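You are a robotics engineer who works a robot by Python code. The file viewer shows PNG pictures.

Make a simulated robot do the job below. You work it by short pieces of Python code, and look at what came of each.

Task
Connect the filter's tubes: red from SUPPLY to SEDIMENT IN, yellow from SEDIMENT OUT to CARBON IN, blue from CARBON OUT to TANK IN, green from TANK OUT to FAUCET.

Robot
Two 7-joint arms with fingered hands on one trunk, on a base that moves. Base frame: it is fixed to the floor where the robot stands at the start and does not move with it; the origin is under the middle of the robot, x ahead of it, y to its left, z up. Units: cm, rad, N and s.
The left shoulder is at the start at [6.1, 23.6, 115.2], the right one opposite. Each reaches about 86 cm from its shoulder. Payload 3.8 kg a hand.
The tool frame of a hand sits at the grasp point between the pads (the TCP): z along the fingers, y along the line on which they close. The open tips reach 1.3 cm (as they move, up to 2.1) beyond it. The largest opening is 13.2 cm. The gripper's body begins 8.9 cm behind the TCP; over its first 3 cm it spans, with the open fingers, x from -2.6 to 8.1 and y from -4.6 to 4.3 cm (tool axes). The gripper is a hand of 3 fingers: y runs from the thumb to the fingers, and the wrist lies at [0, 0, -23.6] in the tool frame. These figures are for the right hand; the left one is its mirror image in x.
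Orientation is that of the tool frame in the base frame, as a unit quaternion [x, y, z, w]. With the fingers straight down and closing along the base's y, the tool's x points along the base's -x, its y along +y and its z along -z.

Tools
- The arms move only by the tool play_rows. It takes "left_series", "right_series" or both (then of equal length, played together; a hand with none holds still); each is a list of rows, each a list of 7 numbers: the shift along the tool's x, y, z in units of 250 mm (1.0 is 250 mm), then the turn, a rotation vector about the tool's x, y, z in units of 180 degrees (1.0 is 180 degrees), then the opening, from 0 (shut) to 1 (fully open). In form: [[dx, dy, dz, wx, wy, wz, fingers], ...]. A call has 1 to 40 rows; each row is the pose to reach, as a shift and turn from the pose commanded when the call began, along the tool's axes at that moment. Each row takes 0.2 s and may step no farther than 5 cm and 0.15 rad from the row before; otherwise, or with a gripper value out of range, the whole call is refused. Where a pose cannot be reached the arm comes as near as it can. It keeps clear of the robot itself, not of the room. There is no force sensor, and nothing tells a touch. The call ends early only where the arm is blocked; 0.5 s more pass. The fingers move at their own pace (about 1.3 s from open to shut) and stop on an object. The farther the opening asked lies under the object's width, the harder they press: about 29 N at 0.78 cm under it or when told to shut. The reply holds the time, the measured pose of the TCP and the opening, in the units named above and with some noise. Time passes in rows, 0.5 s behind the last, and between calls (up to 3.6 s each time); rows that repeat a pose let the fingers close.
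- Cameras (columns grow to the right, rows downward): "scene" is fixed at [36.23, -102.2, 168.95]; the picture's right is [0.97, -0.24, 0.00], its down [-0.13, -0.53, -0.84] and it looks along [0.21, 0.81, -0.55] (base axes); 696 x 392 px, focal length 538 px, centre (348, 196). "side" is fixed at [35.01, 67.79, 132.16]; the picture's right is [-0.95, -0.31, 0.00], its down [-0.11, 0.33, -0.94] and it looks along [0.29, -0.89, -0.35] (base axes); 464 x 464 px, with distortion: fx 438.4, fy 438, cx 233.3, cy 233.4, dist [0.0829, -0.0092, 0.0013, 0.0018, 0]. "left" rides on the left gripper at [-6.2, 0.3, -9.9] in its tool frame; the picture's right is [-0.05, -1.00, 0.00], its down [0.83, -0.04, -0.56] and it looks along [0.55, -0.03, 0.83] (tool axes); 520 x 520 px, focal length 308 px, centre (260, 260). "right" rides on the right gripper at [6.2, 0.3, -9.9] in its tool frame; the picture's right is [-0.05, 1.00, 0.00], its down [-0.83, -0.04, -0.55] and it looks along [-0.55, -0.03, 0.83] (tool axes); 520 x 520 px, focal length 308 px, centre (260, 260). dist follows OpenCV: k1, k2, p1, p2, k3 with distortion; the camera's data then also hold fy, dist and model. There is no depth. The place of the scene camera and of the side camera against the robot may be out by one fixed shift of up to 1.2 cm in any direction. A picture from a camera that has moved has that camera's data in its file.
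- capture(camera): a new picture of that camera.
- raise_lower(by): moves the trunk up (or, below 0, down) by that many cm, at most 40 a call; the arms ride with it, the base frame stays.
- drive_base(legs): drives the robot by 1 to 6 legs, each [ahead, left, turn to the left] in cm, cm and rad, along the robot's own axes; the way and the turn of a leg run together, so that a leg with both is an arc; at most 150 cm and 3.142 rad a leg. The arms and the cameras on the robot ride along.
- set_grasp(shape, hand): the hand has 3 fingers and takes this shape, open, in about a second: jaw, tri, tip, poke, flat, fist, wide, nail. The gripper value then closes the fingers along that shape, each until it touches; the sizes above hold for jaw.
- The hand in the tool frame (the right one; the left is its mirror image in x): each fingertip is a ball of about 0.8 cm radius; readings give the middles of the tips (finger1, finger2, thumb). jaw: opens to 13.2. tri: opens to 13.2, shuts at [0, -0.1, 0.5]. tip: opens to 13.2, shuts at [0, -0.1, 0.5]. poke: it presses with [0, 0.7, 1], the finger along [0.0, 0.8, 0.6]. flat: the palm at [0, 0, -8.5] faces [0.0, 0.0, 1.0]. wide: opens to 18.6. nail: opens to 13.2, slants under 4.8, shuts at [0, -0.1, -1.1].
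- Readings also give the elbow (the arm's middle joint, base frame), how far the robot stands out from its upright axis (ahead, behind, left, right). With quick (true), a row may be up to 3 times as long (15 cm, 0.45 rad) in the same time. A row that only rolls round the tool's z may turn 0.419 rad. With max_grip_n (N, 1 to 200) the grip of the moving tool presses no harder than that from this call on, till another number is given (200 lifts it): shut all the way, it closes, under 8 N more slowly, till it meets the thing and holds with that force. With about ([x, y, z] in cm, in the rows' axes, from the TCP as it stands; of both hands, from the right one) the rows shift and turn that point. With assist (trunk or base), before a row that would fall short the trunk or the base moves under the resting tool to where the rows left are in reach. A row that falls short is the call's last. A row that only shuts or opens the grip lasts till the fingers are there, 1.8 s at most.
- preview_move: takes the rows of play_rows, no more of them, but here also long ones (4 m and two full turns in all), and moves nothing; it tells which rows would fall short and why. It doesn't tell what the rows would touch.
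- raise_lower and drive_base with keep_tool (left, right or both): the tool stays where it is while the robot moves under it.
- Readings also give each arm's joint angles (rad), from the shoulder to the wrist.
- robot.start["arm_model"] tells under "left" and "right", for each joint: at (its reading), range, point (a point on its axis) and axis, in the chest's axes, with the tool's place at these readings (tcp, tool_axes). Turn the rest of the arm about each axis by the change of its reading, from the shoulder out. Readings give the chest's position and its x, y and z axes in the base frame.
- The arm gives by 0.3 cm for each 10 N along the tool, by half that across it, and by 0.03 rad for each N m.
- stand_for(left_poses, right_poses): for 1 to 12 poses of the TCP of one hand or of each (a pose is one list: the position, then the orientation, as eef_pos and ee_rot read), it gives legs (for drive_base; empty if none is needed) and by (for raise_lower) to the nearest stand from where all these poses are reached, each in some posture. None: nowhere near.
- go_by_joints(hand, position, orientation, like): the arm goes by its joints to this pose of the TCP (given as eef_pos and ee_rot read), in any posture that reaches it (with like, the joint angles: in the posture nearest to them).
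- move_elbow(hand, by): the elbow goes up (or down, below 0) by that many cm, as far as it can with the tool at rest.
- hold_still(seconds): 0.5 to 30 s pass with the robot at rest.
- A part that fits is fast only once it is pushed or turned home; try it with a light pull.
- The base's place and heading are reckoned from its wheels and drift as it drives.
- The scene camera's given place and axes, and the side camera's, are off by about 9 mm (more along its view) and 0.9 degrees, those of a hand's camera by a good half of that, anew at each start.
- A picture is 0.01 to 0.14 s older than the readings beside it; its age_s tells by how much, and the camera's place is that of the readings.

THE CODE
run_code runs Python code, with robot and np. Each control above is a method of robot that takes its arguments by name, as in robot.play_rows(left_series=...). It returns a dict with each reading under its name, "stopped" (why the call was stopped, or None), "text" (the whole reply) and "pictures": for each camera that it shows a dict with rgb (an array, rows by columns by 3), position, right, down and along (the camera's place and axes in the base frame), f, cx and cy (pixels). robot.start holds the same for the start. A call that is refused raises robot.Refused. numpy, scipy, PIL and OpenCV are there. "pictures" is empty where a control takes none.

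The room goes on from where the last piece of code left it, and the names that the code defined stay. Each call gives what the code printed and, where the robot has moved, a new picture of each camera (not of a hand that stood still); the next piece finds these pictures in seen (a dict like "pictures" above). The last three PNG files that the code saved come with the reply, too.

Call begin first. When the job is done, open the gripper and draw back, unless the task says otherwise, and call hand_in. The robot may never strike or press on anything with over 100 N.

Request:
begin()

```text
The code runs in /workdir/runs/start0.
clock: 0.0
left_eef_pos: [44.78, 17.09, 98.75]
left_ee_rot: [0.0, 1.0, 0.0, 0.0]
left_finger_gap: 13.19
left_shape: jaw
left_fingertips: [[-1.21, 7.4, 0.55], [1.28, 7.42, 0.45], [-0.02, -7.5, 0.43]]
left_joint angles: [1.688, 1.133, -1.065, 1.943, -1.435, 1.696, -0.37]
left_elbow: [31.17, 43.39, 118.33]
right_eef_pos: [32.25, -18.18, 131.02]
right_ee_rot: [0.0, 1.0, -0.001, 0.002]
right_finger_gap: 13.18
right_shape: jaw
right_fingertips: [[1.16, 7.32, 0.46], [-1.14, 7.42, 0.51], [-0.01, -7.58, 0.48]]
right_joint angles: [2.798, 1.264, -1.541, 1.646, 2.449, -2.011, -0.433]
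right_elbow: [19.58, -40.87, 139.89]
trunk travel left (down, up): [-43.9, 4.3]
robot x, y, heading: [0.11, -0.13, 0.001]
stands out: [53.5, 28.0, 50.0, 47.9]
chest position: [1.56, -0.03, 114.31]
chest axes: [[0.9538, 0.0, -0.3004], [0.0, 1.0, 0.0], [0.3004, 0.0, 0.9538]]
at 0 s; pictures: scene, right, left, side
```

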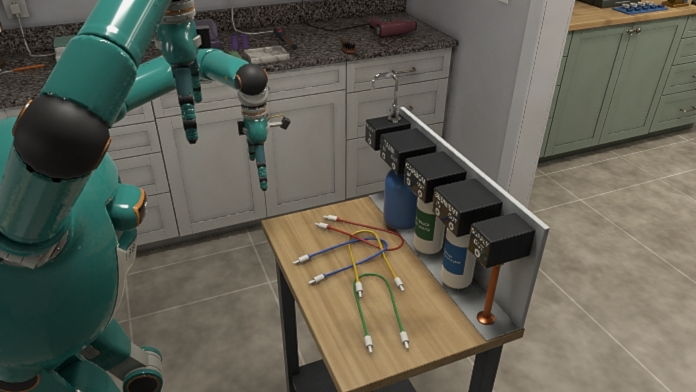

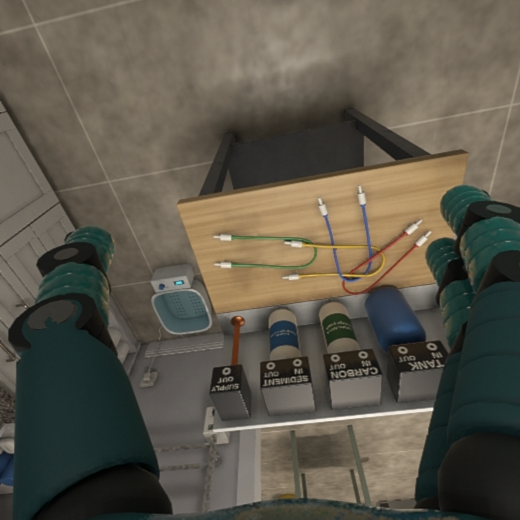

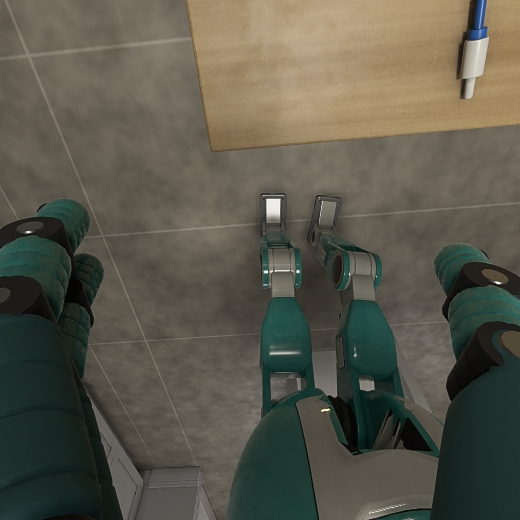

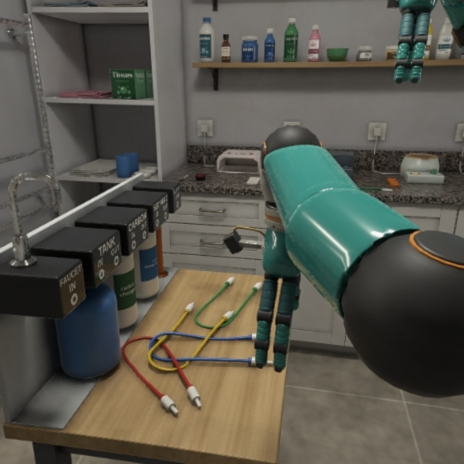

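```python
import json, cv2
from PIL import Image
S=robot.start
for k,v in S.items():
    if k=='pictures':
        for c,p in v.items():
            print(c,{kk:(vv if kk!='rgb' else vv.shape) for kk,vv in p.items()})
    elif k!='text': print(k,v)
def crop(img,x0,y0,x1,y1,s,name):
    im=Image.fromarray(np.asarray(img).astype(np.uint8)).crop((x0,y0,x1,y1))
    im=im.resize((int((x1-x0)*s),int((y1-y0)*s)),Image.BICUBIC)
    im.save(name)
P=S['pictures']
crop(P['scene']['rgb'],250,60,570,392,3.5,'a.png')
crop(P['right']['rgb'],170,140,480,440,3.5,'b.png')
crop(P['side']['rgb'],0,160,310,464,3.5,'c.png')
```

```text
stopped None
clock 0.0
left_eef_pos [44.78, 17.09, 98.75]
left_ee_rot [0.0, 1.0, 0.0, 0.0]
left_finger_gap 13.19
left_shape jaw
left_fingertips [[-1.21, 7.4, 0.55], [1.28, 7.42, 0.45], [-0.02, -7.5, 0.43]]
left_joint angles [1.688, 1.133, -1.065, 1.943, -1.435, 1.696, -0.37]
left_elbow [31.17, 43.39, 118.33]
right_eef_pos [32.25, -18.18, 131.02]
right_ee_rot [0.0, 1.0, -0.001, 0.002]
right_finger_gap 13.18
right_shape jaw
right_fingertips [[1.16, 7.32, 0.46], [-1.14, 7.42, 0.51], [-0.01, -7.58, 0.48]]
right_joint angles [2.798, 1.264, -1.541, 1.646, 2.449, -2.011, -0.433]
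right_elbow [19.58, -40.87, 139.89]
trunk travel left (down, up) [-43.9, 4.3]
robot x, y, heading [0.11, -0.13, 0.001]
stands out [53.5, 28.0, 50.0, 47.9]
chest position [1.56, -0.03, 114.31]
chest axes [[0.9538, 0.0, -0.3004], [0.0, 1.0, 0.0], [0.3004, 0.0, 0.9538]]
scene {'position': array([  36.23, -102.2 ,  168.95]), 'right': array([ 0.9695, -0.2449,  0.    ]), 'down': array([-0.1338, -0.5297, -0.8375]), 'along': array([ 0.2051,  0.812 , -0.5464]), 'f': 538.5, 'cx': 348.0, 'cy': 196.0, 'age_s': 0.053, 'rgb': (392, 696, 3)}
right {'position': array([ 26.02, -17.88, 141.  ]), 'right': array([ 5.260e-02,  9.986e-01, -4.000e-04]), 'down': array([ 0.8294, -0.0434,  0.557 ]), 'along': array([ 0.5561, -0.0296, -0.8306]), 'f': 308.0, 'cx': 260.0, 'cy': 260.0, 'age_s': 0.03, 'rgb': (520, 520, 3)}
left {'position': array([ 50.91,  17.17, 108.54]), 'right': array([ 0.0509, -0.9987, -0.002 ]), 'down': array([-0.8301, -0.0435,  0.5559]), 'along': array([-0.5553, -0.0267, -0.8313]), 'f': 308.0, 'cx': 260.0, 'cy': 260.0, 'age_s': 0.046, 'rgb': (520, 520, 3)}
side {'position': array([ 35.01,  67.79, 132.16]), 'right': array([-0.9504, -0.3111,  0.    ]), 'down': array([-0.108 ,  0.3298, -0.9378]), 'along': array([ 0.2917, -0.8913, -0.3471]), 'f': 438.4, 'cx': 233.3, 'cy': 233.4, 'fy': 438.0, 'dist': array([ 0.0829, -0.0092,  0.0013,  0.0018,  0.    ]), 'model': 'radial', 'age_s': 0.046, 'rgb': (464, 464, 3)}
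arm_model {'left': {'at': [1.68686, 1.13342, -1.06465, 1.9422, -1.43553, 1.69629, -0.36931], 'range': [[-1.15192, 2.96706], [-0.40143, 2.56563], [-2.56563, 2.56563], [0.03491, 2.51327], [-2.86234, 2.86234], [-2.00713, 2.00713], [-3.00197, 3.00197]], 'point': [[2.0, 17.39, 0.0], [4.03, 23.62, 2.17], [10.49, 30.23, 5.01], [27.29, 43.53, 12.69], [32.66, 35.82, 16.04], [38.83, 17.1, 20.64], [40.48, 17.1, 15.39]], 'axis': [[0.0, -0.9553, -0.2955], [-0.1158, -0.2935, 0.9489], [-0.6678, -0.6842, -0.2932], [0.4578, -0.067, -0.8865], [-0.3045, 0.925, -0.2272], [0.8894, 0.3615, 0.2798], [-0.3001, 0.0002, 0.9539]], 'slides': [False, False, False, False, False, False, False], 'tcp': [45.92, 17.1, -1.91], 'tool_axes': [[-0.9539, -0.0006, -0.3001], [-0.0005, 1.0, -0.0004], [0.3001, -0.0002, -0.9539]]}, 'right': {'at': [2.79846, 1.26397, -1.54182, 1.64637, 2.44887, -2.0101, -0.43354], 'range': [[-1.15192, 2.96706], [-0.40143, 2.56563], [-2.56563, 2.56563], [0.03491, 2.51327], [-2.86234, 2.86234], [-2.00713, 2.00713], [-3.00197, 3.00197]], 'point': [[2.0, -17.39, 0.0], [2.69, -23.12, 3.78], [4.54, -29.18, 11.09], [9.61, -41.01, 29.86], [12.46, -34.87, 37.18], [17.19, -18.25, 47.72], [18.85, -18.25, 42.48]], 'axis': [[0.0, -0.9553, 0.2955], [0.9417, -0.0994, -0.3214], [0.1919, -0.6261, 0.7558], [-0.9493, 0.0769, 0.3047], [0.2337, 0.821, 0.5209], [0.8647, -0.4205, 0.2747], [0.3029, 0.0004, -0.953]], 'slides': [False, False, False, False, False, False, False], 'tcp': [24.35, -18.24, 25.2], 'tool_axes': [[-0.953, 0.0005, -0.3029], [0.0003, 1.0, 0.0006], [0.3029, 0.0004, -0.953]]}}
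at 0 s; pictures: a.png, b.png, c.png
```

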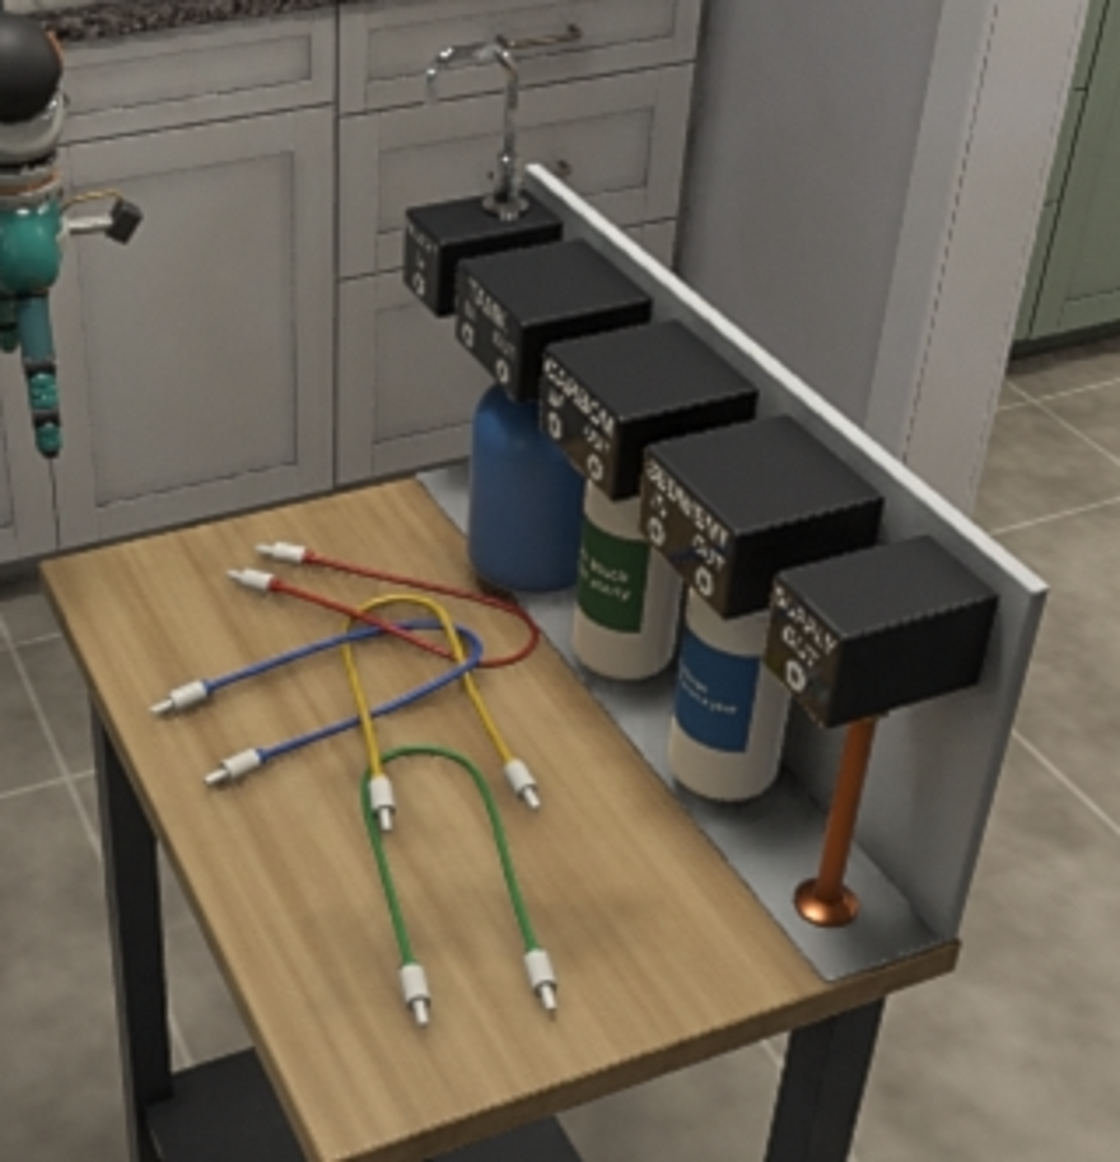

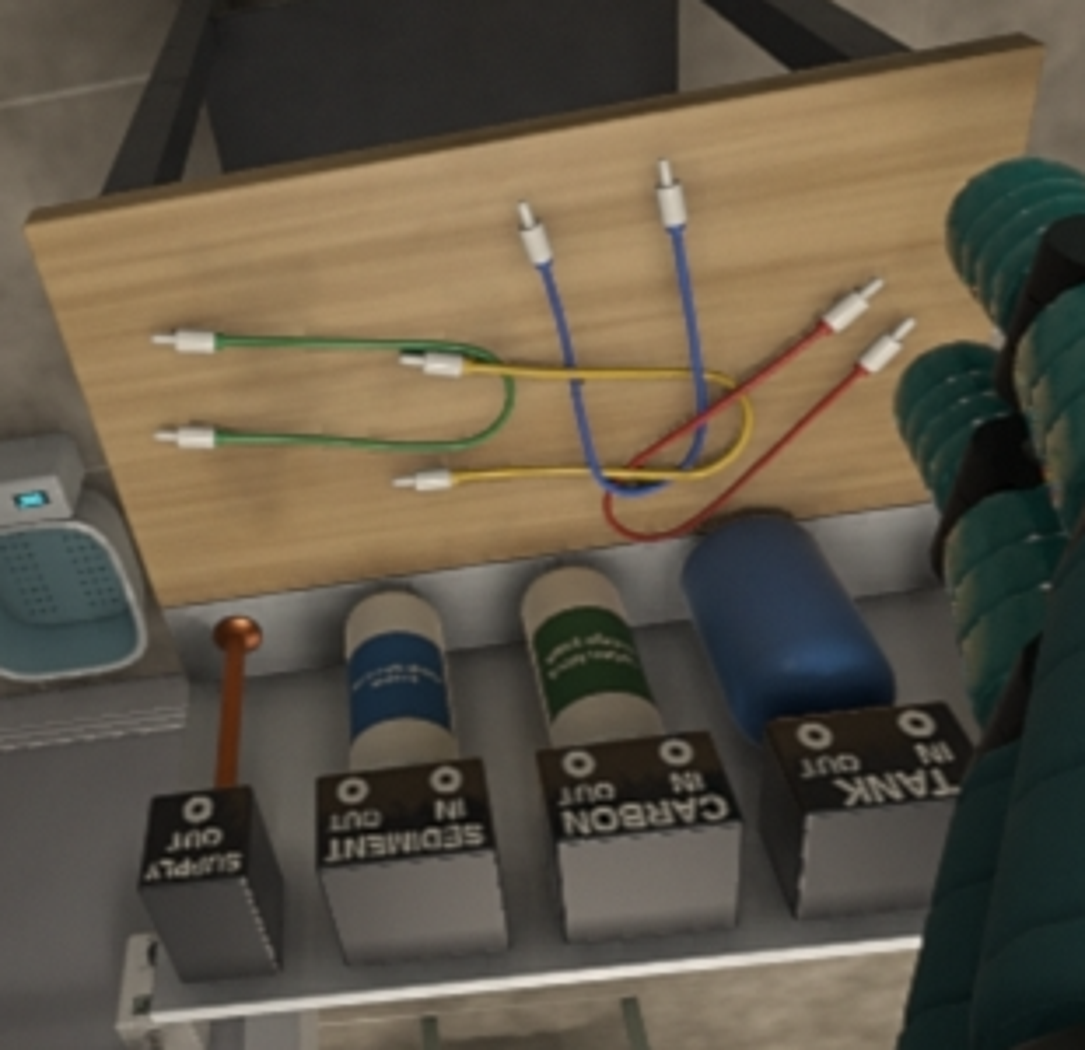

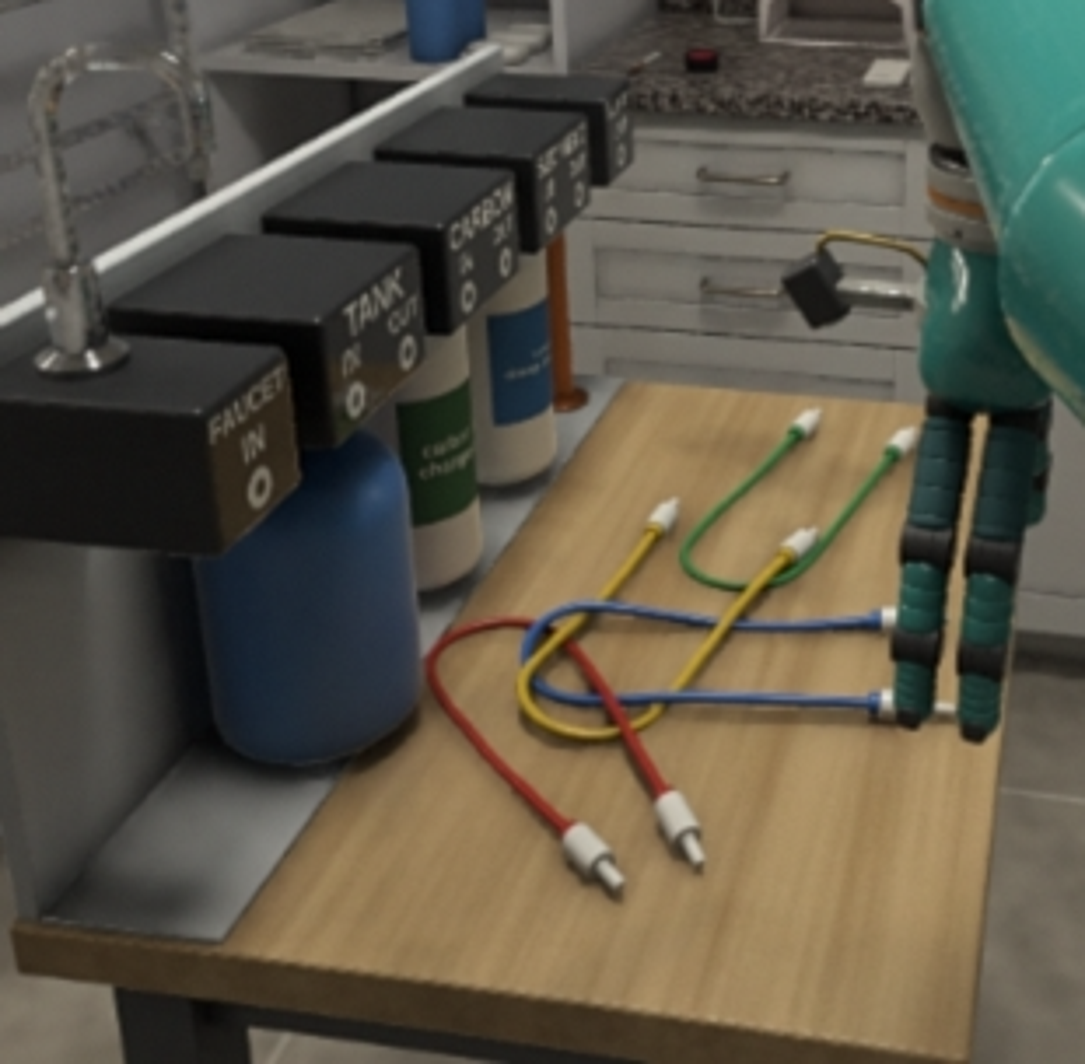

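```python
from scipy.spatial.transform import Rotation as Rot
np.set_printoptions(precision=2,suppress=True,linewidth=150)
def ray(p,u,v):
    fx=p['f']; fy=p.get('fy',fx)
    if 'dist' in p:
        K=np.array([[fx,0,p['cx']],[0,fy,p['cy']],[0,0,1.]])
        x,y=cv2.undistortPoints(np.array([[[u,v]]],float),K,np.array(p['dist']))[0,0]
    else:
        x=(u-p['cx'])/fx; y=(v-p['cy'])/fy
    d=np.array(p['along'])+x*np.array(p['right'])+y*np.array(p['down'])
    return np.array(p['position'],float),d/np.linalg.norm(d)
def proj(p,X):
    d=np.array(X,float)-p['position']
    x=d@p['right']/(d@p['along']); y=d@p['down']/(d@p['along'])
    if 'dist' in p:
        k1,k2,p1,p2,k3=p['dist']; r2=x*x+y*y
        f=1+k1*r2+k2*r2*r2
        x,y=x*f+2*p1*x*y+p2*(r2+2*x*x), y*f+p1*(r2+2*y*y)+2*p2*x*y
    return np.array([p['cx']+p['f']*x,p['cy']+p.get('fy',p['f'])*y])
def tri(obs):
    A=np.zeros((3,3));b=np.zeros(3);rs=[]
    for p,u,v in obs:
        o,d=ray(p,u,v); M=np.eye(3)-np.outer(d,d); A+=M;b+=M@o; rs.append((o,M))
    X=np.linalg.solve(A,b)
    return X,[round(float(np.linalg.norm(M@(X-o))),2) for o,M in rs]
def onz(p,u,v,z):
    o,d=ray(p,u,v); return o+d*(z-o[2])/d[2]
P0=P
sc=lambda x,y:(P0['scene'],250+x/3.5,60+y/3.5)
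ri=lambda x,y:(P0['right'],170+x/3.5,140+y/3.5)
si=lambda x,y:(P0['side'],0+x/3.5,160+y/3.5)
pts={
'SUPPLY':[sc(796,676),ri(198,809),si(622,153)],
'SED OUT':[sc(704,582),ri(352,791),si(581,193)],
'SED IN':[sc(656,531),ri(446,779),si(551,219)],
'CARB OUT':[sc(595,467),ri(578,764),si(506,262)],
'CARB IN':[sc(555,425),ri(676,751),si(468,297)],
'TANK OUT':[sc(502,372),ri(814,735),si(408,353)],
'TANK IN':[sc(468,335),ri(917,722),si(356,399)],
'FAUCET':[sc(419,284),si(260,487)],
'g1':[sc(414,980),ri(195,342),si(902,440)],
'g2':[sc(539,967),ri(196,437),si(805,424)],
'y1':[sc(382,793),ri(443,364),si(798,543)],
'y2':[sc(519,776),ri(434,480),si(663,516)],
'b1':[sc(241,766),ri(536,246)],
'b2':[sc(187,695),ri(671,206)],
'r1':[sc(257,578),ri(846,312),si(677,815)],
'r2':[sc(290,551),ri(881,352),si(586,848)],
'tabFR':[sc(322,1165),ri(26,226)],
'tabFL':[sc(42,565),ri(1044,46)],
}
for k,o in pts.items(): print(k,*tri(o))
```

```text
SUPPLY [ 81.04 -27.87 100.92] [0.49, 0.56, 0.22]
SED OUT [ 79.56 -18.51 101.05] [0.45, 0.48, 0.11]
SED IN [ 78.76 -12.95 101.12] [0.46, 0.56, 0.11]
CARB OUT [ 77.64  -5.33 101.21] [0.5, 0.55, 0.07]
CARB IN [ 76.85   0.17 101.23] [0.54, 0.62, 0.11]
TANK OUT [ 75.69   7.73 101.31] [0.54, 0.63, 0.18]
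TANK IN [ 74.9   13.22 101.41] [0.61, 0.73, 0.21]
FAUCET [ 73.61  22.17 101.88] [0.11, 0.11]
g1 [ 59.56 -27.32  81.79] [0.07, 0.2, 0.24]
g2 [ 67.13 -28.09  81.54] [0.09, 0.28, 0.2]
y1 [ 61.91 -11.52  82.03] [0.1, 0.25, 0.28]
y2 [ 71.32 -12.04  81.92] [0.06, 0.31, 0.27]
b1 [53.46 -6.31 82.07] [0.26, 0.26]
b2 [51.06  1.12 82.8 ] [0.22, 0.22]
r1 [59.12 13.5  82.41] [0.57, 0.48, 0.52]
r2 [62.35 16.54 82.21] [0.54, 0.57, 0.49]
tabFR [ 51.69 -37.01  79.6 ] [0.23, 0.23]
tabFL [42.97 19.49 82.82] [0.31, 0.31]
at 0 s; pictures: none, as the robot has not moved
```

```python
last=dict(robot.start)
def upd(r):
    global last
    for k,v in r.items():
        if k!='pictures': last[k]=v
    if r.get('stopped'): print('STOPPED:',r['stopped'])
    return r
for sh in ['tri','tip','nail']:
    r=upd(robot.set_grasp(shape=sh,hand='right'))
    print(sh,r['right_finger_gap'],r['right_fingertips'])
    for g in [0.3,0.12,0]:
        r=upd(robot.play_rows(right_series=[[0,0,0,0,0,0,g]]))
        print('  ',g,r['right_finger_gap'],r['right_fingertips'], list(r['pictures'].keys()))
        if g==0.12:
            c=robot.capture(camera='right')
            crop(c['pictures']['right']['rgb'],0,0,520,520,1.5,sh+'.png')
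print(r['text'])
print(c['text'])
```

```text
tri 13.18 [[1.16, 7.32, 0.46], [-1.14, 7.42, 0.51], [-0.01, -7.58, 0.48]]
   0.3 3.79 [[1.19, 2.73, 0.54], [-1.15, 2.62, 0.47], [0.02, -2.83, 0.39]] []
   0.12 1.37 [[1.25, 1.5, 0.46], [-1.15, 1.45, 0.46], [0.0, -1.46, 0.43]] []
   0 0.0 [[1.11, 0.32, 0.47], [-1.27, 0.29, 0.46], [-0.02, -0.34, 0.22]] []
tip 13.12 [[1.23, 6.82, 0.62], [-1.16, 6.8, 0.7], [-0.03, -6.87, 0.73]]
   0.3 3.77 [[1.2, 2.45, 0.38], [-1.26, 2.49, 0.35], [0.04, -2.69, 0.4]] []
   0.12 1.49 [[1.17, 1.63, 0.56], [-1.24, 1.56, 0.64], [-0.01, -1.75, 0.44]] []
   0 0.02 [[1.16, 0.39, 0.51], [-1.26, 0.37, 0.41], [0.04, -0.43, 0.16]] []
nail 13.11 [[1.17, 6.5, 0.82], [-1.24, 6.47, 0.81], [0.04, -6.94, 0.58]]
   0.3 4.02 [[1.24, 2.78, -1.13], [-1.25, 2.74, -1.1], [-0.01, -2.93, -1.2]] []
   0.12 1.54 [[1.17, 1.58, -1.1], [-1.26, 1.49, -1.1], [-0.01, -1.48, -1.21]] []
   0 0.01 [[1.21, 0.19, -1.22], [-1.21, 0.25, -1.2], [-0.01, -0.51, -1.38]] []
clock: 18.4
left_eef_pos: [44.78, 17.09, 98.75]
left_ee_rot: [0.0, 1.0, 0.0, 0.0]
left_finger_gap: 13.19
left_shape: jaw
left_fingertips: [[-1.21, 7.4, 0.55], [1.28, 7.42, 0.45], [-0.02, -7.5, 0.43]]
left_joint angles: [1.688, 1.133, -1.065, 1.943, -1.435, 1.696, -0.37]
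left_elbow: [31.17, 43.39, 118.33]
right_eef_pos: [32.25, -18.18, 131.02]
right_ee_rot: [0.0, 1.0, -0.001, 0.002]
right_finger_gap: 0.01
right_shape: nail
right_fingertips: [[1.21, 0.19, -1.22], [-1.21, 0.25, -1.2], [-0.01, -0.51, -1.38]]
right_joint angles: [2.798, 1.264, -1.541, 1.646, 2.449, -2.011, -0.433]
right_elbow: [19.58, -40.87, 139.89]
right joints allow a turn about the tool's z of: [3.491, -2.443]
trunk travel left (down, up): [-43.9, 4.3]
robot x, y, heading: [0.11, -0.13, 0.001]
stands out: [53.5, 28.0, 50.0, 47.9]
chest position: [1.56, -0.03, 114.31]
chest axes: [[0.9538, 0.0, -0.3004], [0.0, 1.0, 0.0], [0.3004, 0.0, 0.9538]]
taken
at 19 s; pictures: scene, right, side, tri.png, tip.png, nail.png
```

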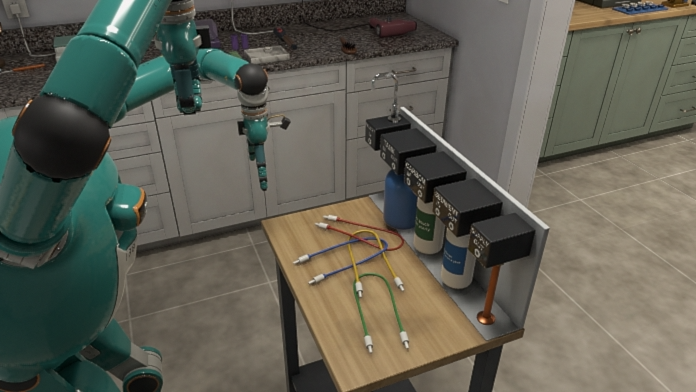

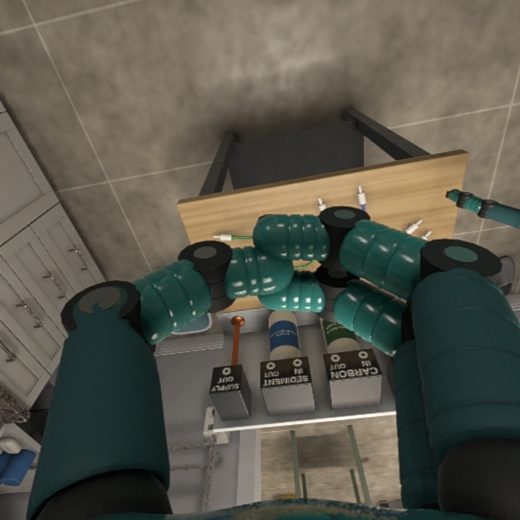

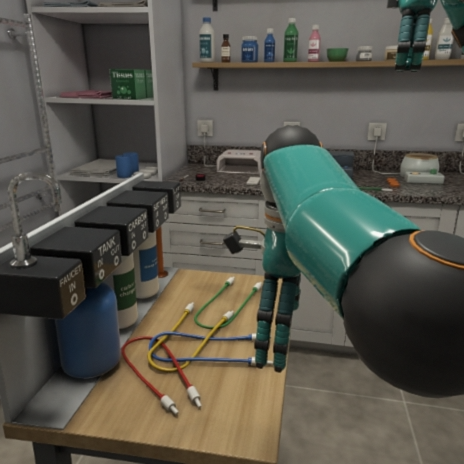

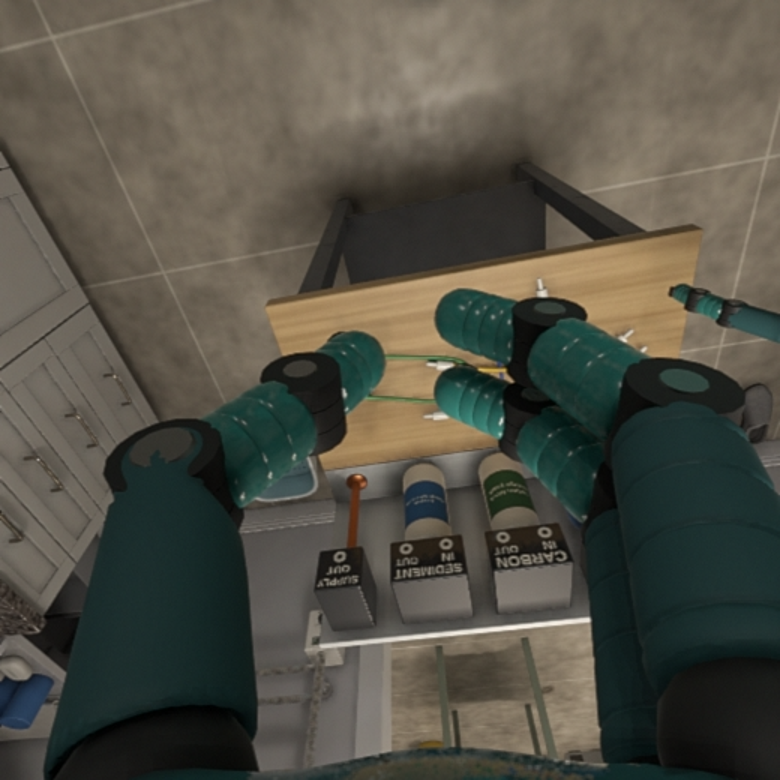

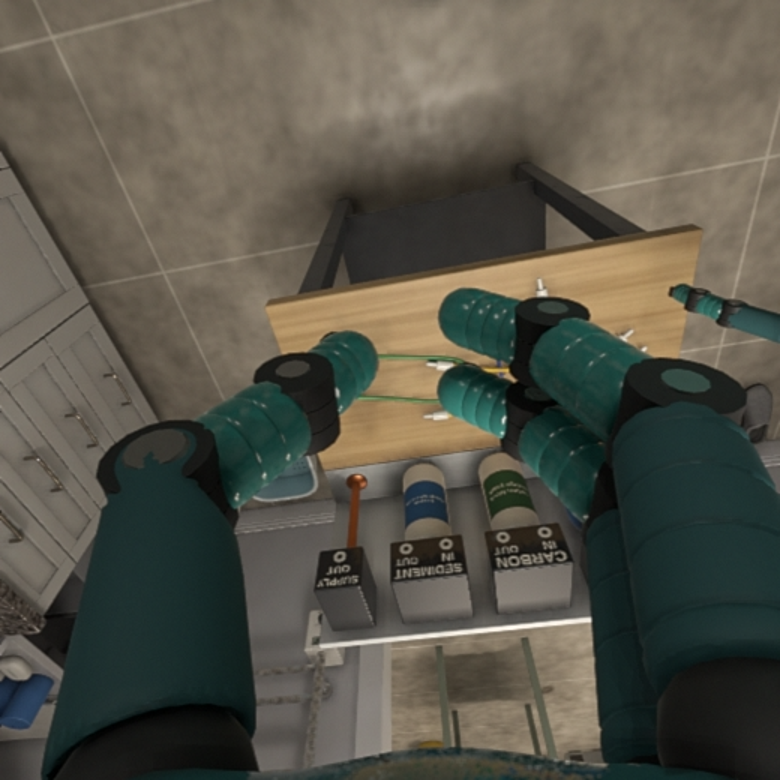

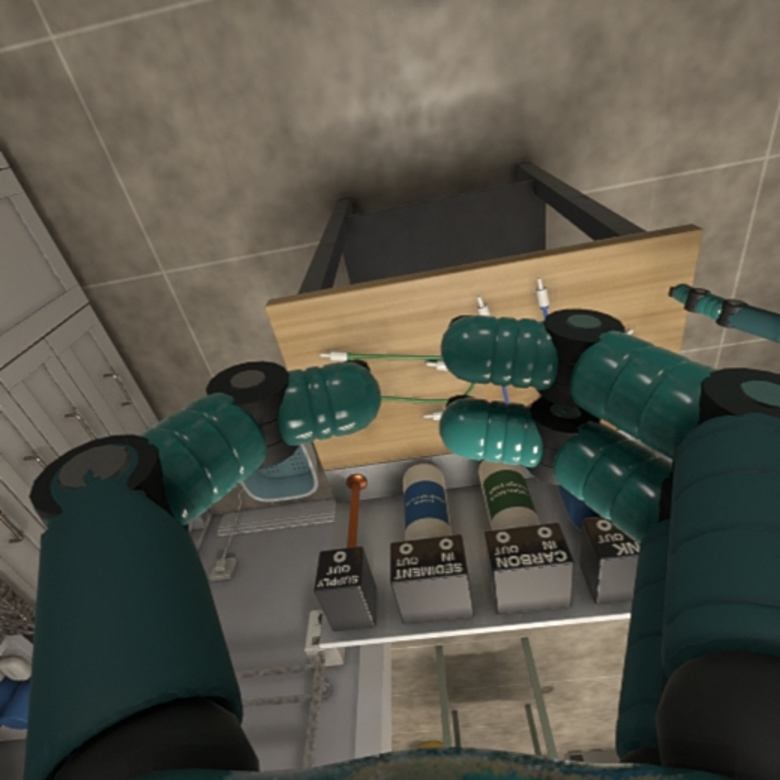

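```python
from scipy.optimize import least_squares
from scipy.spatial.transform import Slerp
AM=robot.start['arm_model']
def chest(r=None):
    r=r or last
    return np.array(r['chest position'],float), np.array(r['chest axes'],float).T
def fk_ch(h,q):
    m=AM[h]; R=np.eye(3); t=np.zeros(3); pts=[]
    for i in range(7):
        a=np.array(m['axis'][i]); a/=np.linalg.norm(a); p=np.array(m['point'][i])
        pts.append(R@p+t)
        Ri=Rot.from_rotvec(a*(q[i]-m['at'][i])).as_matrix()
        t=R@(p-Ri@p)+t; R=R@Ri
    return R@np.array(m['tcp'])+t, R@np.array(m['tool_axes']).T, np.array(pts)
def fk(h,q,ch=None):
    c,C=ch or chest(); p,R,pts=fk_ch(h,q)
    return C@p+c, C@R, pts@C.T+c
def pose(h,r=None):
    r=r or last
    return np.array(r[h+'_eef_pos'],float), Rot.from_quat(r[h+'_ee_rot']).as_matrix()
def joints(h): return np.array(last[h+'_joint angles'])
def ik(h,p,R,q0,ch=None,marg=0.05):
    rg=np.array(AM[h]['range']); lo=rg[:,0]+marg; hi=rg[:,1]-marg
    q0=np.clip(q0,lo+1e-4,hi-1e-4)
    def f(q):
        pp,RR,_=fk(h,q,ch)
        return np.r_[pp-p,30*Rot.from_matrix(RR@R.T).as_rotvec(),0.3*(q-q0)]
    s=least_squares(f,q0,bounds=(lo,hi),max_nfev=60)
    return s.x,np.linalg.norm(s.fun[:6])
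for h in ['left','right']:
    p,R,pts=fk(h,joints(h)); print(h,p,pose(h)[0]); print(R); print(pts)
def Rhand(h,yaw,tilt=0.,roll=0.):
    # yaw: heading (deg) of the side away from the camera; tilt: fingers lean toward that heading (deg)
    f=np.array([np.cos(np.radians(yaw)),np.sin(np.radians(yaw)),0]); up=np.array([0,0,1.])
    t=np.radians(tilt)
    z=-up*np.cos(t)+f*np.sin(t); fw=f*np.cos(t)+up*np.sin(t)
    x=-fw if h=='right' else fw
    R=np.c_[x,np.cross(z,x),z]
    return Rot.from_rotvec(f*np.radians(roll)).as_matrix()@R
print(Rhand('right',0), Rhand('left',0))
def quat(R): return Rot.from_matrix(R).as_quat().tolist()
for h,P_ in [('right',[[78,-28.3,101],[76,-13,101],[73,7.5,101]]),('left',[[70.6,21.7,101],[72,13,101],[76,-13,101]])]:
    for tilt in [0,20]:
        r=robot.stand_for(**{h+'_poses':[list(p)+quat(Rhand(h,8.3,tilt)) for p in P_]})
        print(h,tilt,r['text'])
```

```text
left [44.76 17.03 98.72] [44.78 17.09 98.75]
[[-1.  0.  0.]
 [ 0.  1. -0.]
 [-0. -0. -1.]]
[[  3.47  17.36 113.71]
 [  6.06  23.59 115.17]
 [ 13.07  30.19 115.95]
 [ 31.41  43.48 118.24]
 [ 37.53  35.76 119.82]
 [ 44.77  17.03 122.36]
 [ 44.76  17.03 116.86]]
right [ 32.35 -18.28 131.04] [ 32.25 -18.18 131.02]
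[[-1.  0.  0.]
 [ 0.  1.  0.]
 [-0.  0. -1.]]
[[  3.47 -17.42 113.71]
 [  5.26 -23.15 117.11]
 [  9.22 -29.21 123.52]
 [ 19.7  -41.04 139.9 ]
 [ 24.62 -34.9  146.03]
 [ 32.29 -18.29 154.67]
 [ 32.3  -18.29 149.18]]
[[-1.  0.  0.]
 [ 0.  1.  0.]
 [ 0.  0. -1.]] [[ 1.  0.  0.]
 [ 0. -1.  0.]
 [ 0.  0. -1.]]
right 0 legs: [[15.0, 0.0, 0.0], [0.0, 0.0, 0.524]]
by: 0.0
right 20 legs: [[15.0, 0.0, 0.0], [0.0, 0.0, 0.262]]
by: 0.0
left 0 legs: [[22.5, -22.5, 0.0]]
by: 0.0
left 20 legs: [[22.5, -7.5, 0.0]]
by: 0.0
at 22 s; pictures: scene, side
```

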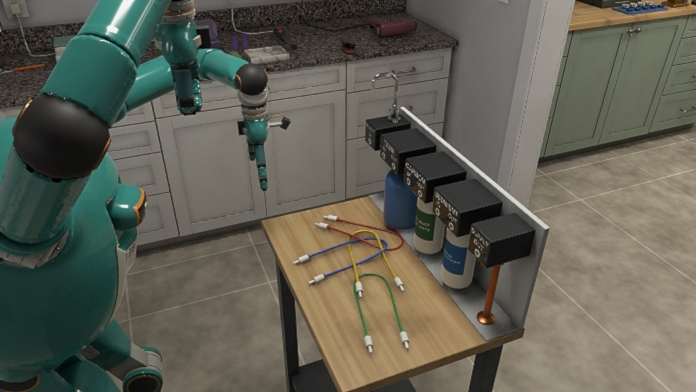

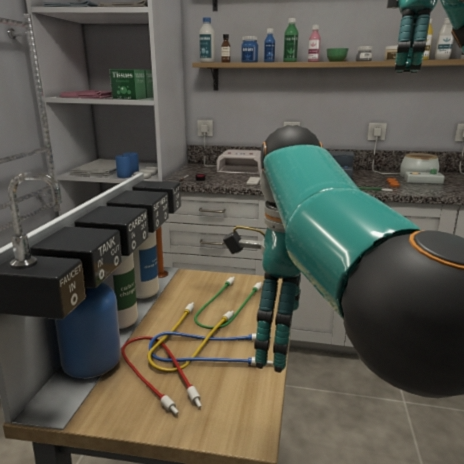

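```python
for z in [0,10]: print('feet',onz(P0['left'],273,194,z),onz(P0['left'],330,197,z))
for z in [40,50,60]: print('knee',onz(P0['left'],280,248,z),onz(P0['left'],360,252,z))
print(tri([(P0['left'],358,265),(P0['scene'],145,372)]))
print('corner',tri([(P0['left'],212,151),(P0['scene'],262,221),(P0['right'],468,153)]))
print('legs',onz(P0['right'],230,133,0),onz(P0['right'],349,109,0))
crop(P0['left']['rgb'],200,160,460,520,3,'a.png')
```

```text
feet [ 8.06 10.37  0.  ] [  7.98 -10.93   0.  ]
feet [12.01 11.   10.  ] [11.94 -8.34 10.  ]
knee [ 9.16  9.95 40.  ] [  9.03 -11.16  40.  ]
knee [15.25 11.   50.  ] [15.14 -7.03 50.  ]
knee [21.34 12.06 60.  ] [21.25 -2.89 60.  ]
(array([11.73, -4.38, 56.46]), [3.64, 3.64])
corner (array([43.43, 20.84, 81.49]), [0.4, 0.68, 0.42])
legs [ 53.81 -32.37   0.  ] [47.06 17.92  0.  ]
at 22 s; pictures: a.png
```

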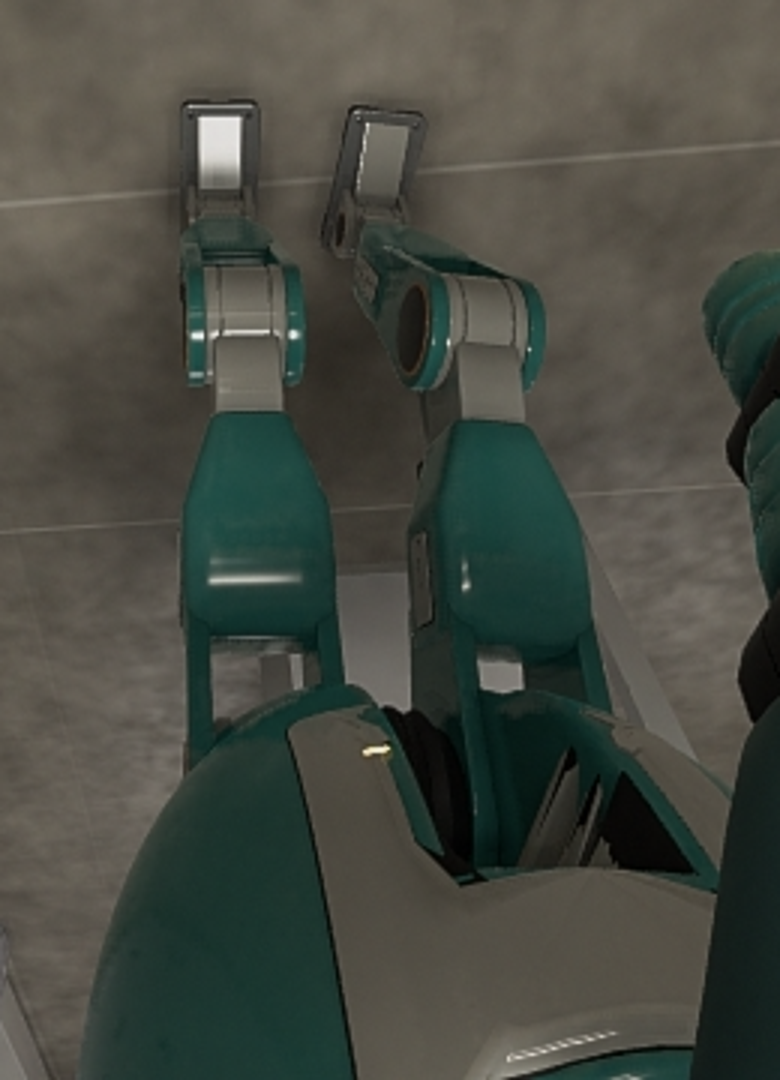

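```python
G={'left':1.0,'right':1.0}
def relrow(p0,R0,p,R,g):
    return list(R0.T@(np.array(p)-p0)/25.)+list(Rot.from_matrix(R0.T@R).as_rotvec()/np.pi)+[float(g)]
def interp(p0,R0,p1,R1,step=2.5,rstep=0.1,nmin=1):
    rv=Rot.from_matrix(R1@R0.T).as_rotvec()
    n=max(nmin,int(np.ceil(np.linalg.norm(np.array(p1)-p0)/step)),int(np.ceil(np.linalg.norm(rv)/rstep)))
    return [(p0+(np.array(p1)-p0)*k/n, Rot.from_rotvec(rv*k/n).as_matrix()@R0) for k in range(1,n+1)]
def play(paths,start=None,**kw):
    # paths: {hand:[(p,R),...]} absolute; played in chunks
    n=max(len(v) for v in paths.values())
    paths={h:v+[v[-1]]*(n-len(v)) for h,v in paths.items()}
    cur={h:(start[h] if start else pose(h)) for h in paths}
    for i in range(0,n,40):
        a={h+'_series':[relrow(*cur[h],p,R,G[h]) for p,R in v[i:i+40]] for h,v in paths.items()}
        r=upd(robot.play_rows(**a,**kw))
        if r.get('stopped'): return r
        cur={h:v[min(i+39,n-1)] for h,v in paths.items()}
    return r
def mkpath(h,wps,step=2.5,rstep=0.1):
    p,R=pose(h); out=[]
    for w in wps:
        p1=np.array(w[0],float) if w[0] is not None else p; R1=w[1] if len(w)>1 and w[1] is not None else R
        out+=interp(p,R,p1,R1,step,rstep); p,R=p1,R1
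    return out
def rep(h,tgt=None):
    p,R=pose(h); s=f"{h} p={p} gap={last[h+'_finger_gap']} q={joints(h)} elb={last[h+'_elbow']}"
    if tgt is not None: s+=f" err={p-tgt[0]} rerr={np.degrees(Rot.from_matrix(R@tgt[1].T).as_rotvec())}"
    print(s)
def go(h,*wps,step=2.5,rstep=0.1,**kw):
    path=mkpath(h,wps,step,rstep); r=play({h:path},**kw); rep(h,path[-1]); return r
def grip(h,g,**kw):
    G[h]=g; r=upd(robot.play_rows(**{h+'_series':[[0,0,0,0,0,0,g]]},**kw)); print(h,'gap',r[h+'_finger_gap'],r[h+'_fingertips']); return r
def prev(h,*wps,step=5,rstep=0.2):
    path=mkpath(h,wps,step,rstep); p0,R0=pose(h)
    r=robot.preview_move(**{h+'_series':[relrow(p0,R0,p,R,G[h]) for p,R in path[:40]]}); print(r['text'])
def cap(c):
    r=robot.capture(camera=c); return r['pictures'][c]
upd(robot.set_grasp(shape='jaw',hand='right'))
go('left',([34,24,108],None))
go('right',([36,-22,112],None))
```

```text
left p=[ 33.86  24.05 107.92] gap=13.19 q=[ 1.75  1.51 -0.84  2.25 -1.09  1.79 -0.33] elb=[22.44, 50.53, 123.61] err=[-0.14  0.05 -0.08] rerr=[ 0.   -0.11  0.  ]
right p=[ 36.13 -21.91 112.07] gap=13.13 q=[ 2.5   1.49 -1.66  2.11  2.18 -1.61 -0.47] elb=[20.25, -47.17, 132.94] err=[0.13 0.09 0.07] rerr=[0. 0. 0.]
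at 29 s; pictures: scene, right, left, side
```

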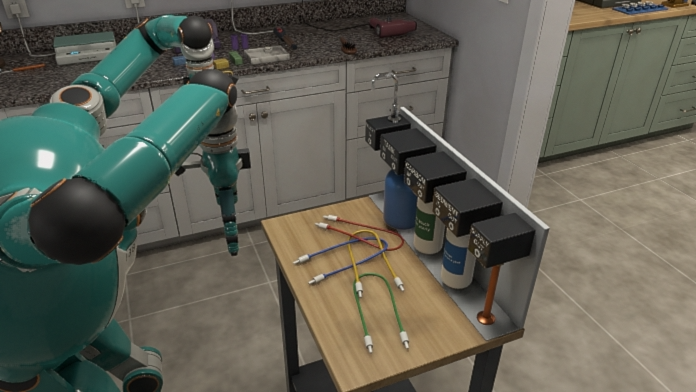

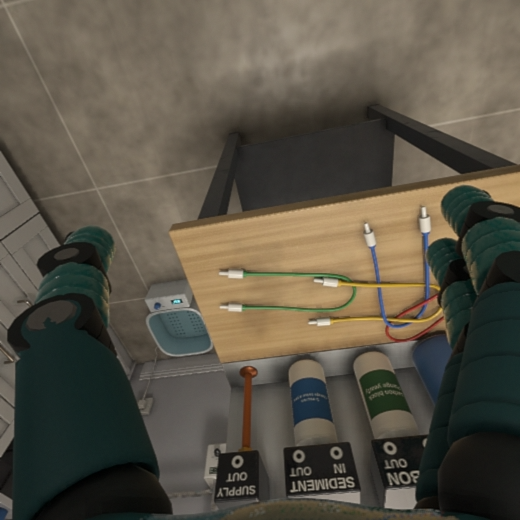

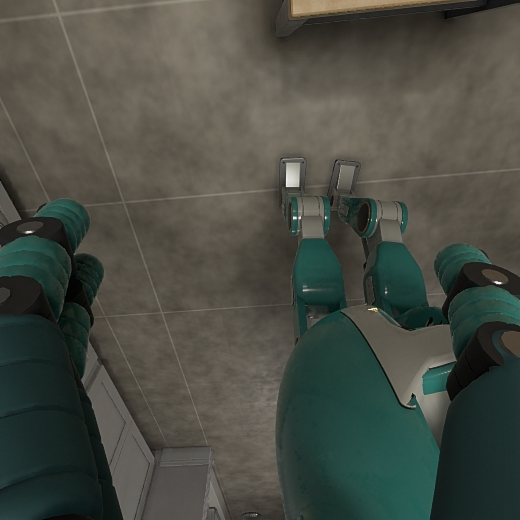

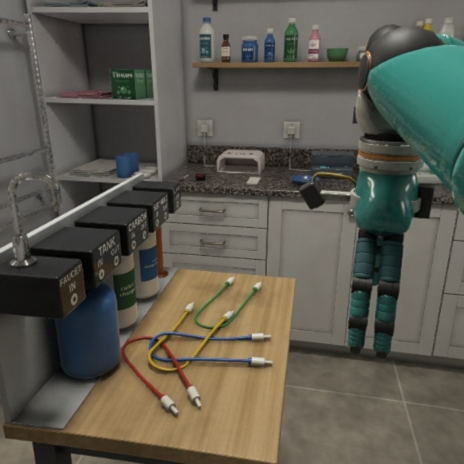

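```python
r=upd(robot.drive_base(legs=[[0,0,0.145],[0,-13.9,0],[18.5,0,0]]))
print(r['text'])
```

```text
clock: 33.1
left_eef_pos: [50.33, 17.58, 108.0]
left_ee_rot: [-0.072, 0.997, 0.0, 0.001]
left_finger_gap: 13.19
left_shape: jaw
left_fingertips: [[-1.21, 7.4, 0.55], [1.28, 7.42, 0.45], [-0.02, -7.5, 0.43]]
left_joint angles: [1.747, 1.508, -0.846, 2.244, -1.086, 1.798, -0.325]
left_elbow: [34.83, 42.13, 123.9]
right_eef_pos: [59.03, -27.6, 112.02]
right_ee_rot: [-0.071, 0.997, 0.001, 0.002]
right_finger_gap: 13.13
right_shape: jaw
right_fingertips: [[1.23, 7.4, 0.46], [-1.2, 7.44, 0.56], [-0.06, -7.54, 0.37]]
right_joint angles: [2.496, 1.489, -1.656, 2.112, 2.175, -1.614, -0.473]
right_elbow: [46.78, -54.74, 132.28]
trunk travel left (down, up): [-43.9, 4.3]
robot x, y, heading: [20.17, -11.08, 0.14]
stands out: [42.6, 28.0, 56.7, 54.4]
chest position: [21.62, -10.7, 114.37]
chest axes: [[0.9439, 0.1364, -0.3006], [-0.143, 0.9897, 0.0], [0.2975, 0.043, 0.9537]]
at 33 s; pictures: scene, right, left, side
```

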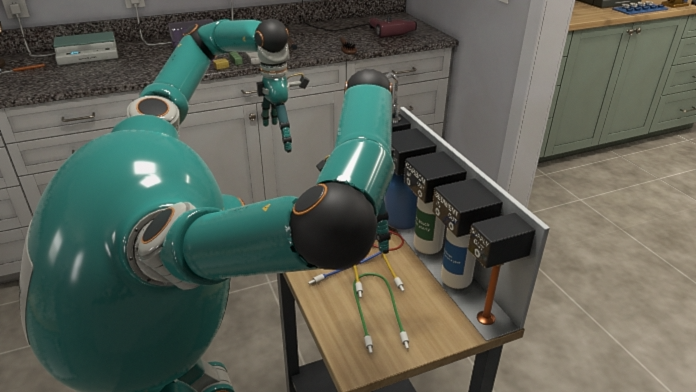

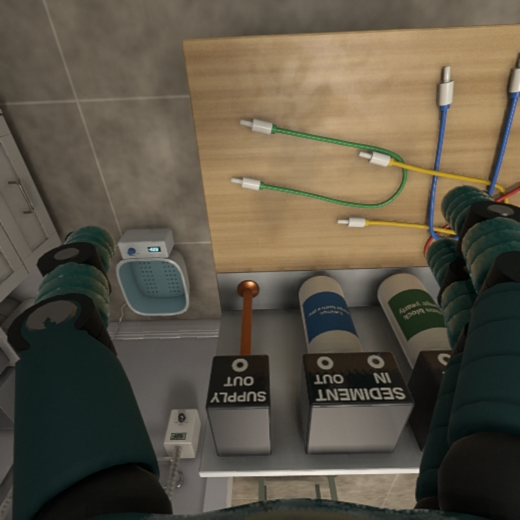

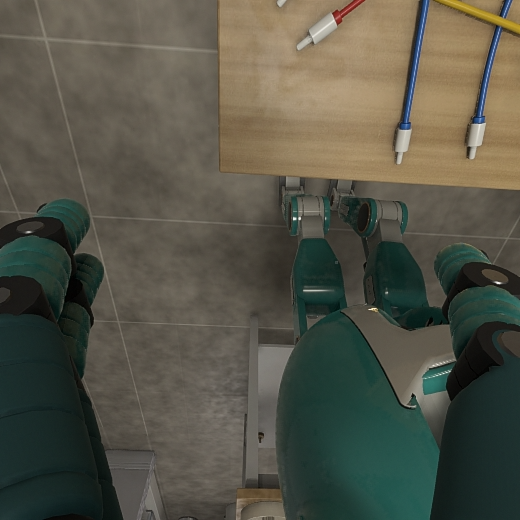

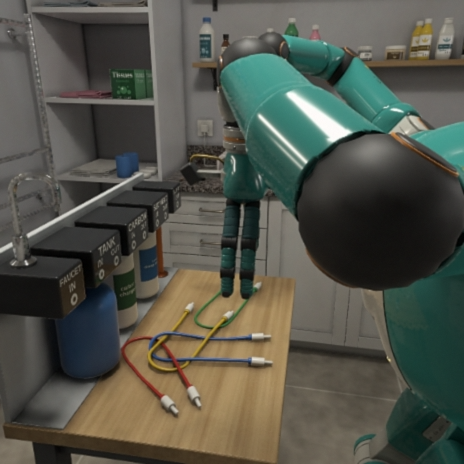

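```python
YAW=8.3
p=np.array([50,17.5,112.]); R=Rhand('left',YAW)
q,e=ik('left',p,R,np.array([1.9,1.5,-1.0,2.2,2.1,-1.7,-0.3])); print(q,e)
try:
    r=upd(robot.go_by_joints(hand='left',position=p.tolist(),orientation=quat(R),like=q.tolist())); print(r['text'])
except robot.Refused as ex: print('refused',ex)
```

```text
[ 1.96  1.52 -0.98  2.18  2.15 -1.83 -0.35] 0.0006186877904179731
clock: 38.9
left_eef_pos: [50.06, 17.49, 111.99]
left_ee_rot: [0.997, 0.071, 0.0, 0.0]
left_finger_gap: 13.19
left_shape: jaw
left_fingertips: [[-1.21, 7.4, 0.55], [1.28, 7.42, 0.45], [-0.02, -7.5, 0.43]]
left_joint angles: [1.969, 1.525, -0.951, 2.178, 2.159, -1.845, -0.34]
left_elbow: [35.01, 41.17, 126.06]
right_eef_pos: [59.05, -27.59, 112.04]
right_ee_rot: [-0.071, 0.997, 0.002, 0.001]
right_finger_gap: 13.13
right_shape: jaw
right_fingertips: [[1.23, 7.4, 0.46], [-1.2, 7.44, 0.56], [-0.06, -7.54, 0.37]]
right_joint angles: [2.527, 1.494, -1.667, 2.11, 2.185, -1.623, -0.473]
right_elbow: [46.92, -54.83, 132.35]
trunk travel left (down, up): [-43.9, 4.3]
robot x, y, heading: [20.19, -11.08, 0.14]
stands out: [40.8, 28.0, 56.1, 54.4]
chest position: [21.98, -10.72, 113.98]
chest axes: [[0.9402, 0.1358, -0.3124], [-0.143, 0.9897, 0.0], [0.3091, 0.0447, 0.95]]
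at 39 s; pictures: scene, left, side
```

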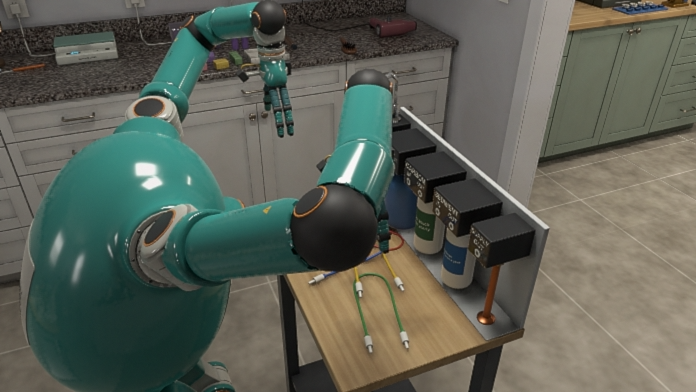

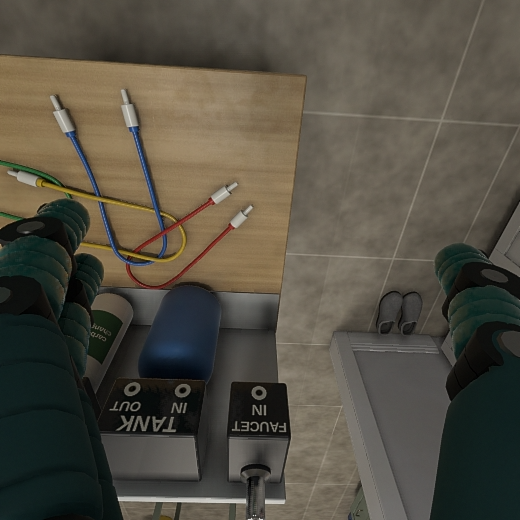

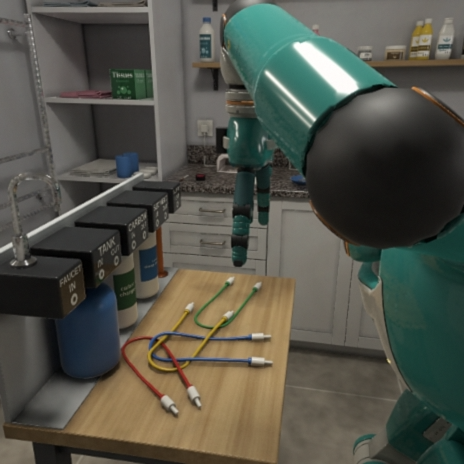

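```python
V={}
def snap(h,name):
    r=robot.capture(camera=h); p=dict(r['pictures'][h]); p['hand']=h; V[name]=p; return p
def show(p,name,s=2,box=None,flip=False):
    box=box or (0,0,p['rgb'].shape[1],p['rgb'].shape[0]); crop(p['rgb'],*box,s,name)
snap('left','L0'); snap('right','R0')
go('left',([58,8,108],None),([63,3,94],None))
show(snap('left','L1'),'a.png',2)
go('left',([60,14,90],Rhand('left',YAW+30)))
show(snap('left','L2'),'b.png',2)
```

```text
left p=[63.1   3.1  94.16] gap=13.19 q=[ 1.76  0.88 -1.22  1.87  1.63 -1.59 -0.2 ] elb=[50.22, 30.04, 116.89] err=[0.1  0.1  0.16] rerr=[-0.01  0.11 -0.12]
left p=[59.91 13.94 89.89] gap=13.19 q=[ 1.59  1.2  -1.24  2.06  1.57 -1.48  0.18] elb=[42.87, 38.52, 115.95] err=[-0.09 -0.06 -0.11] rerr=[ 0.   -0.36  0.13]
at 44 s; pictures: scene, left, side, a.png, b.png
```

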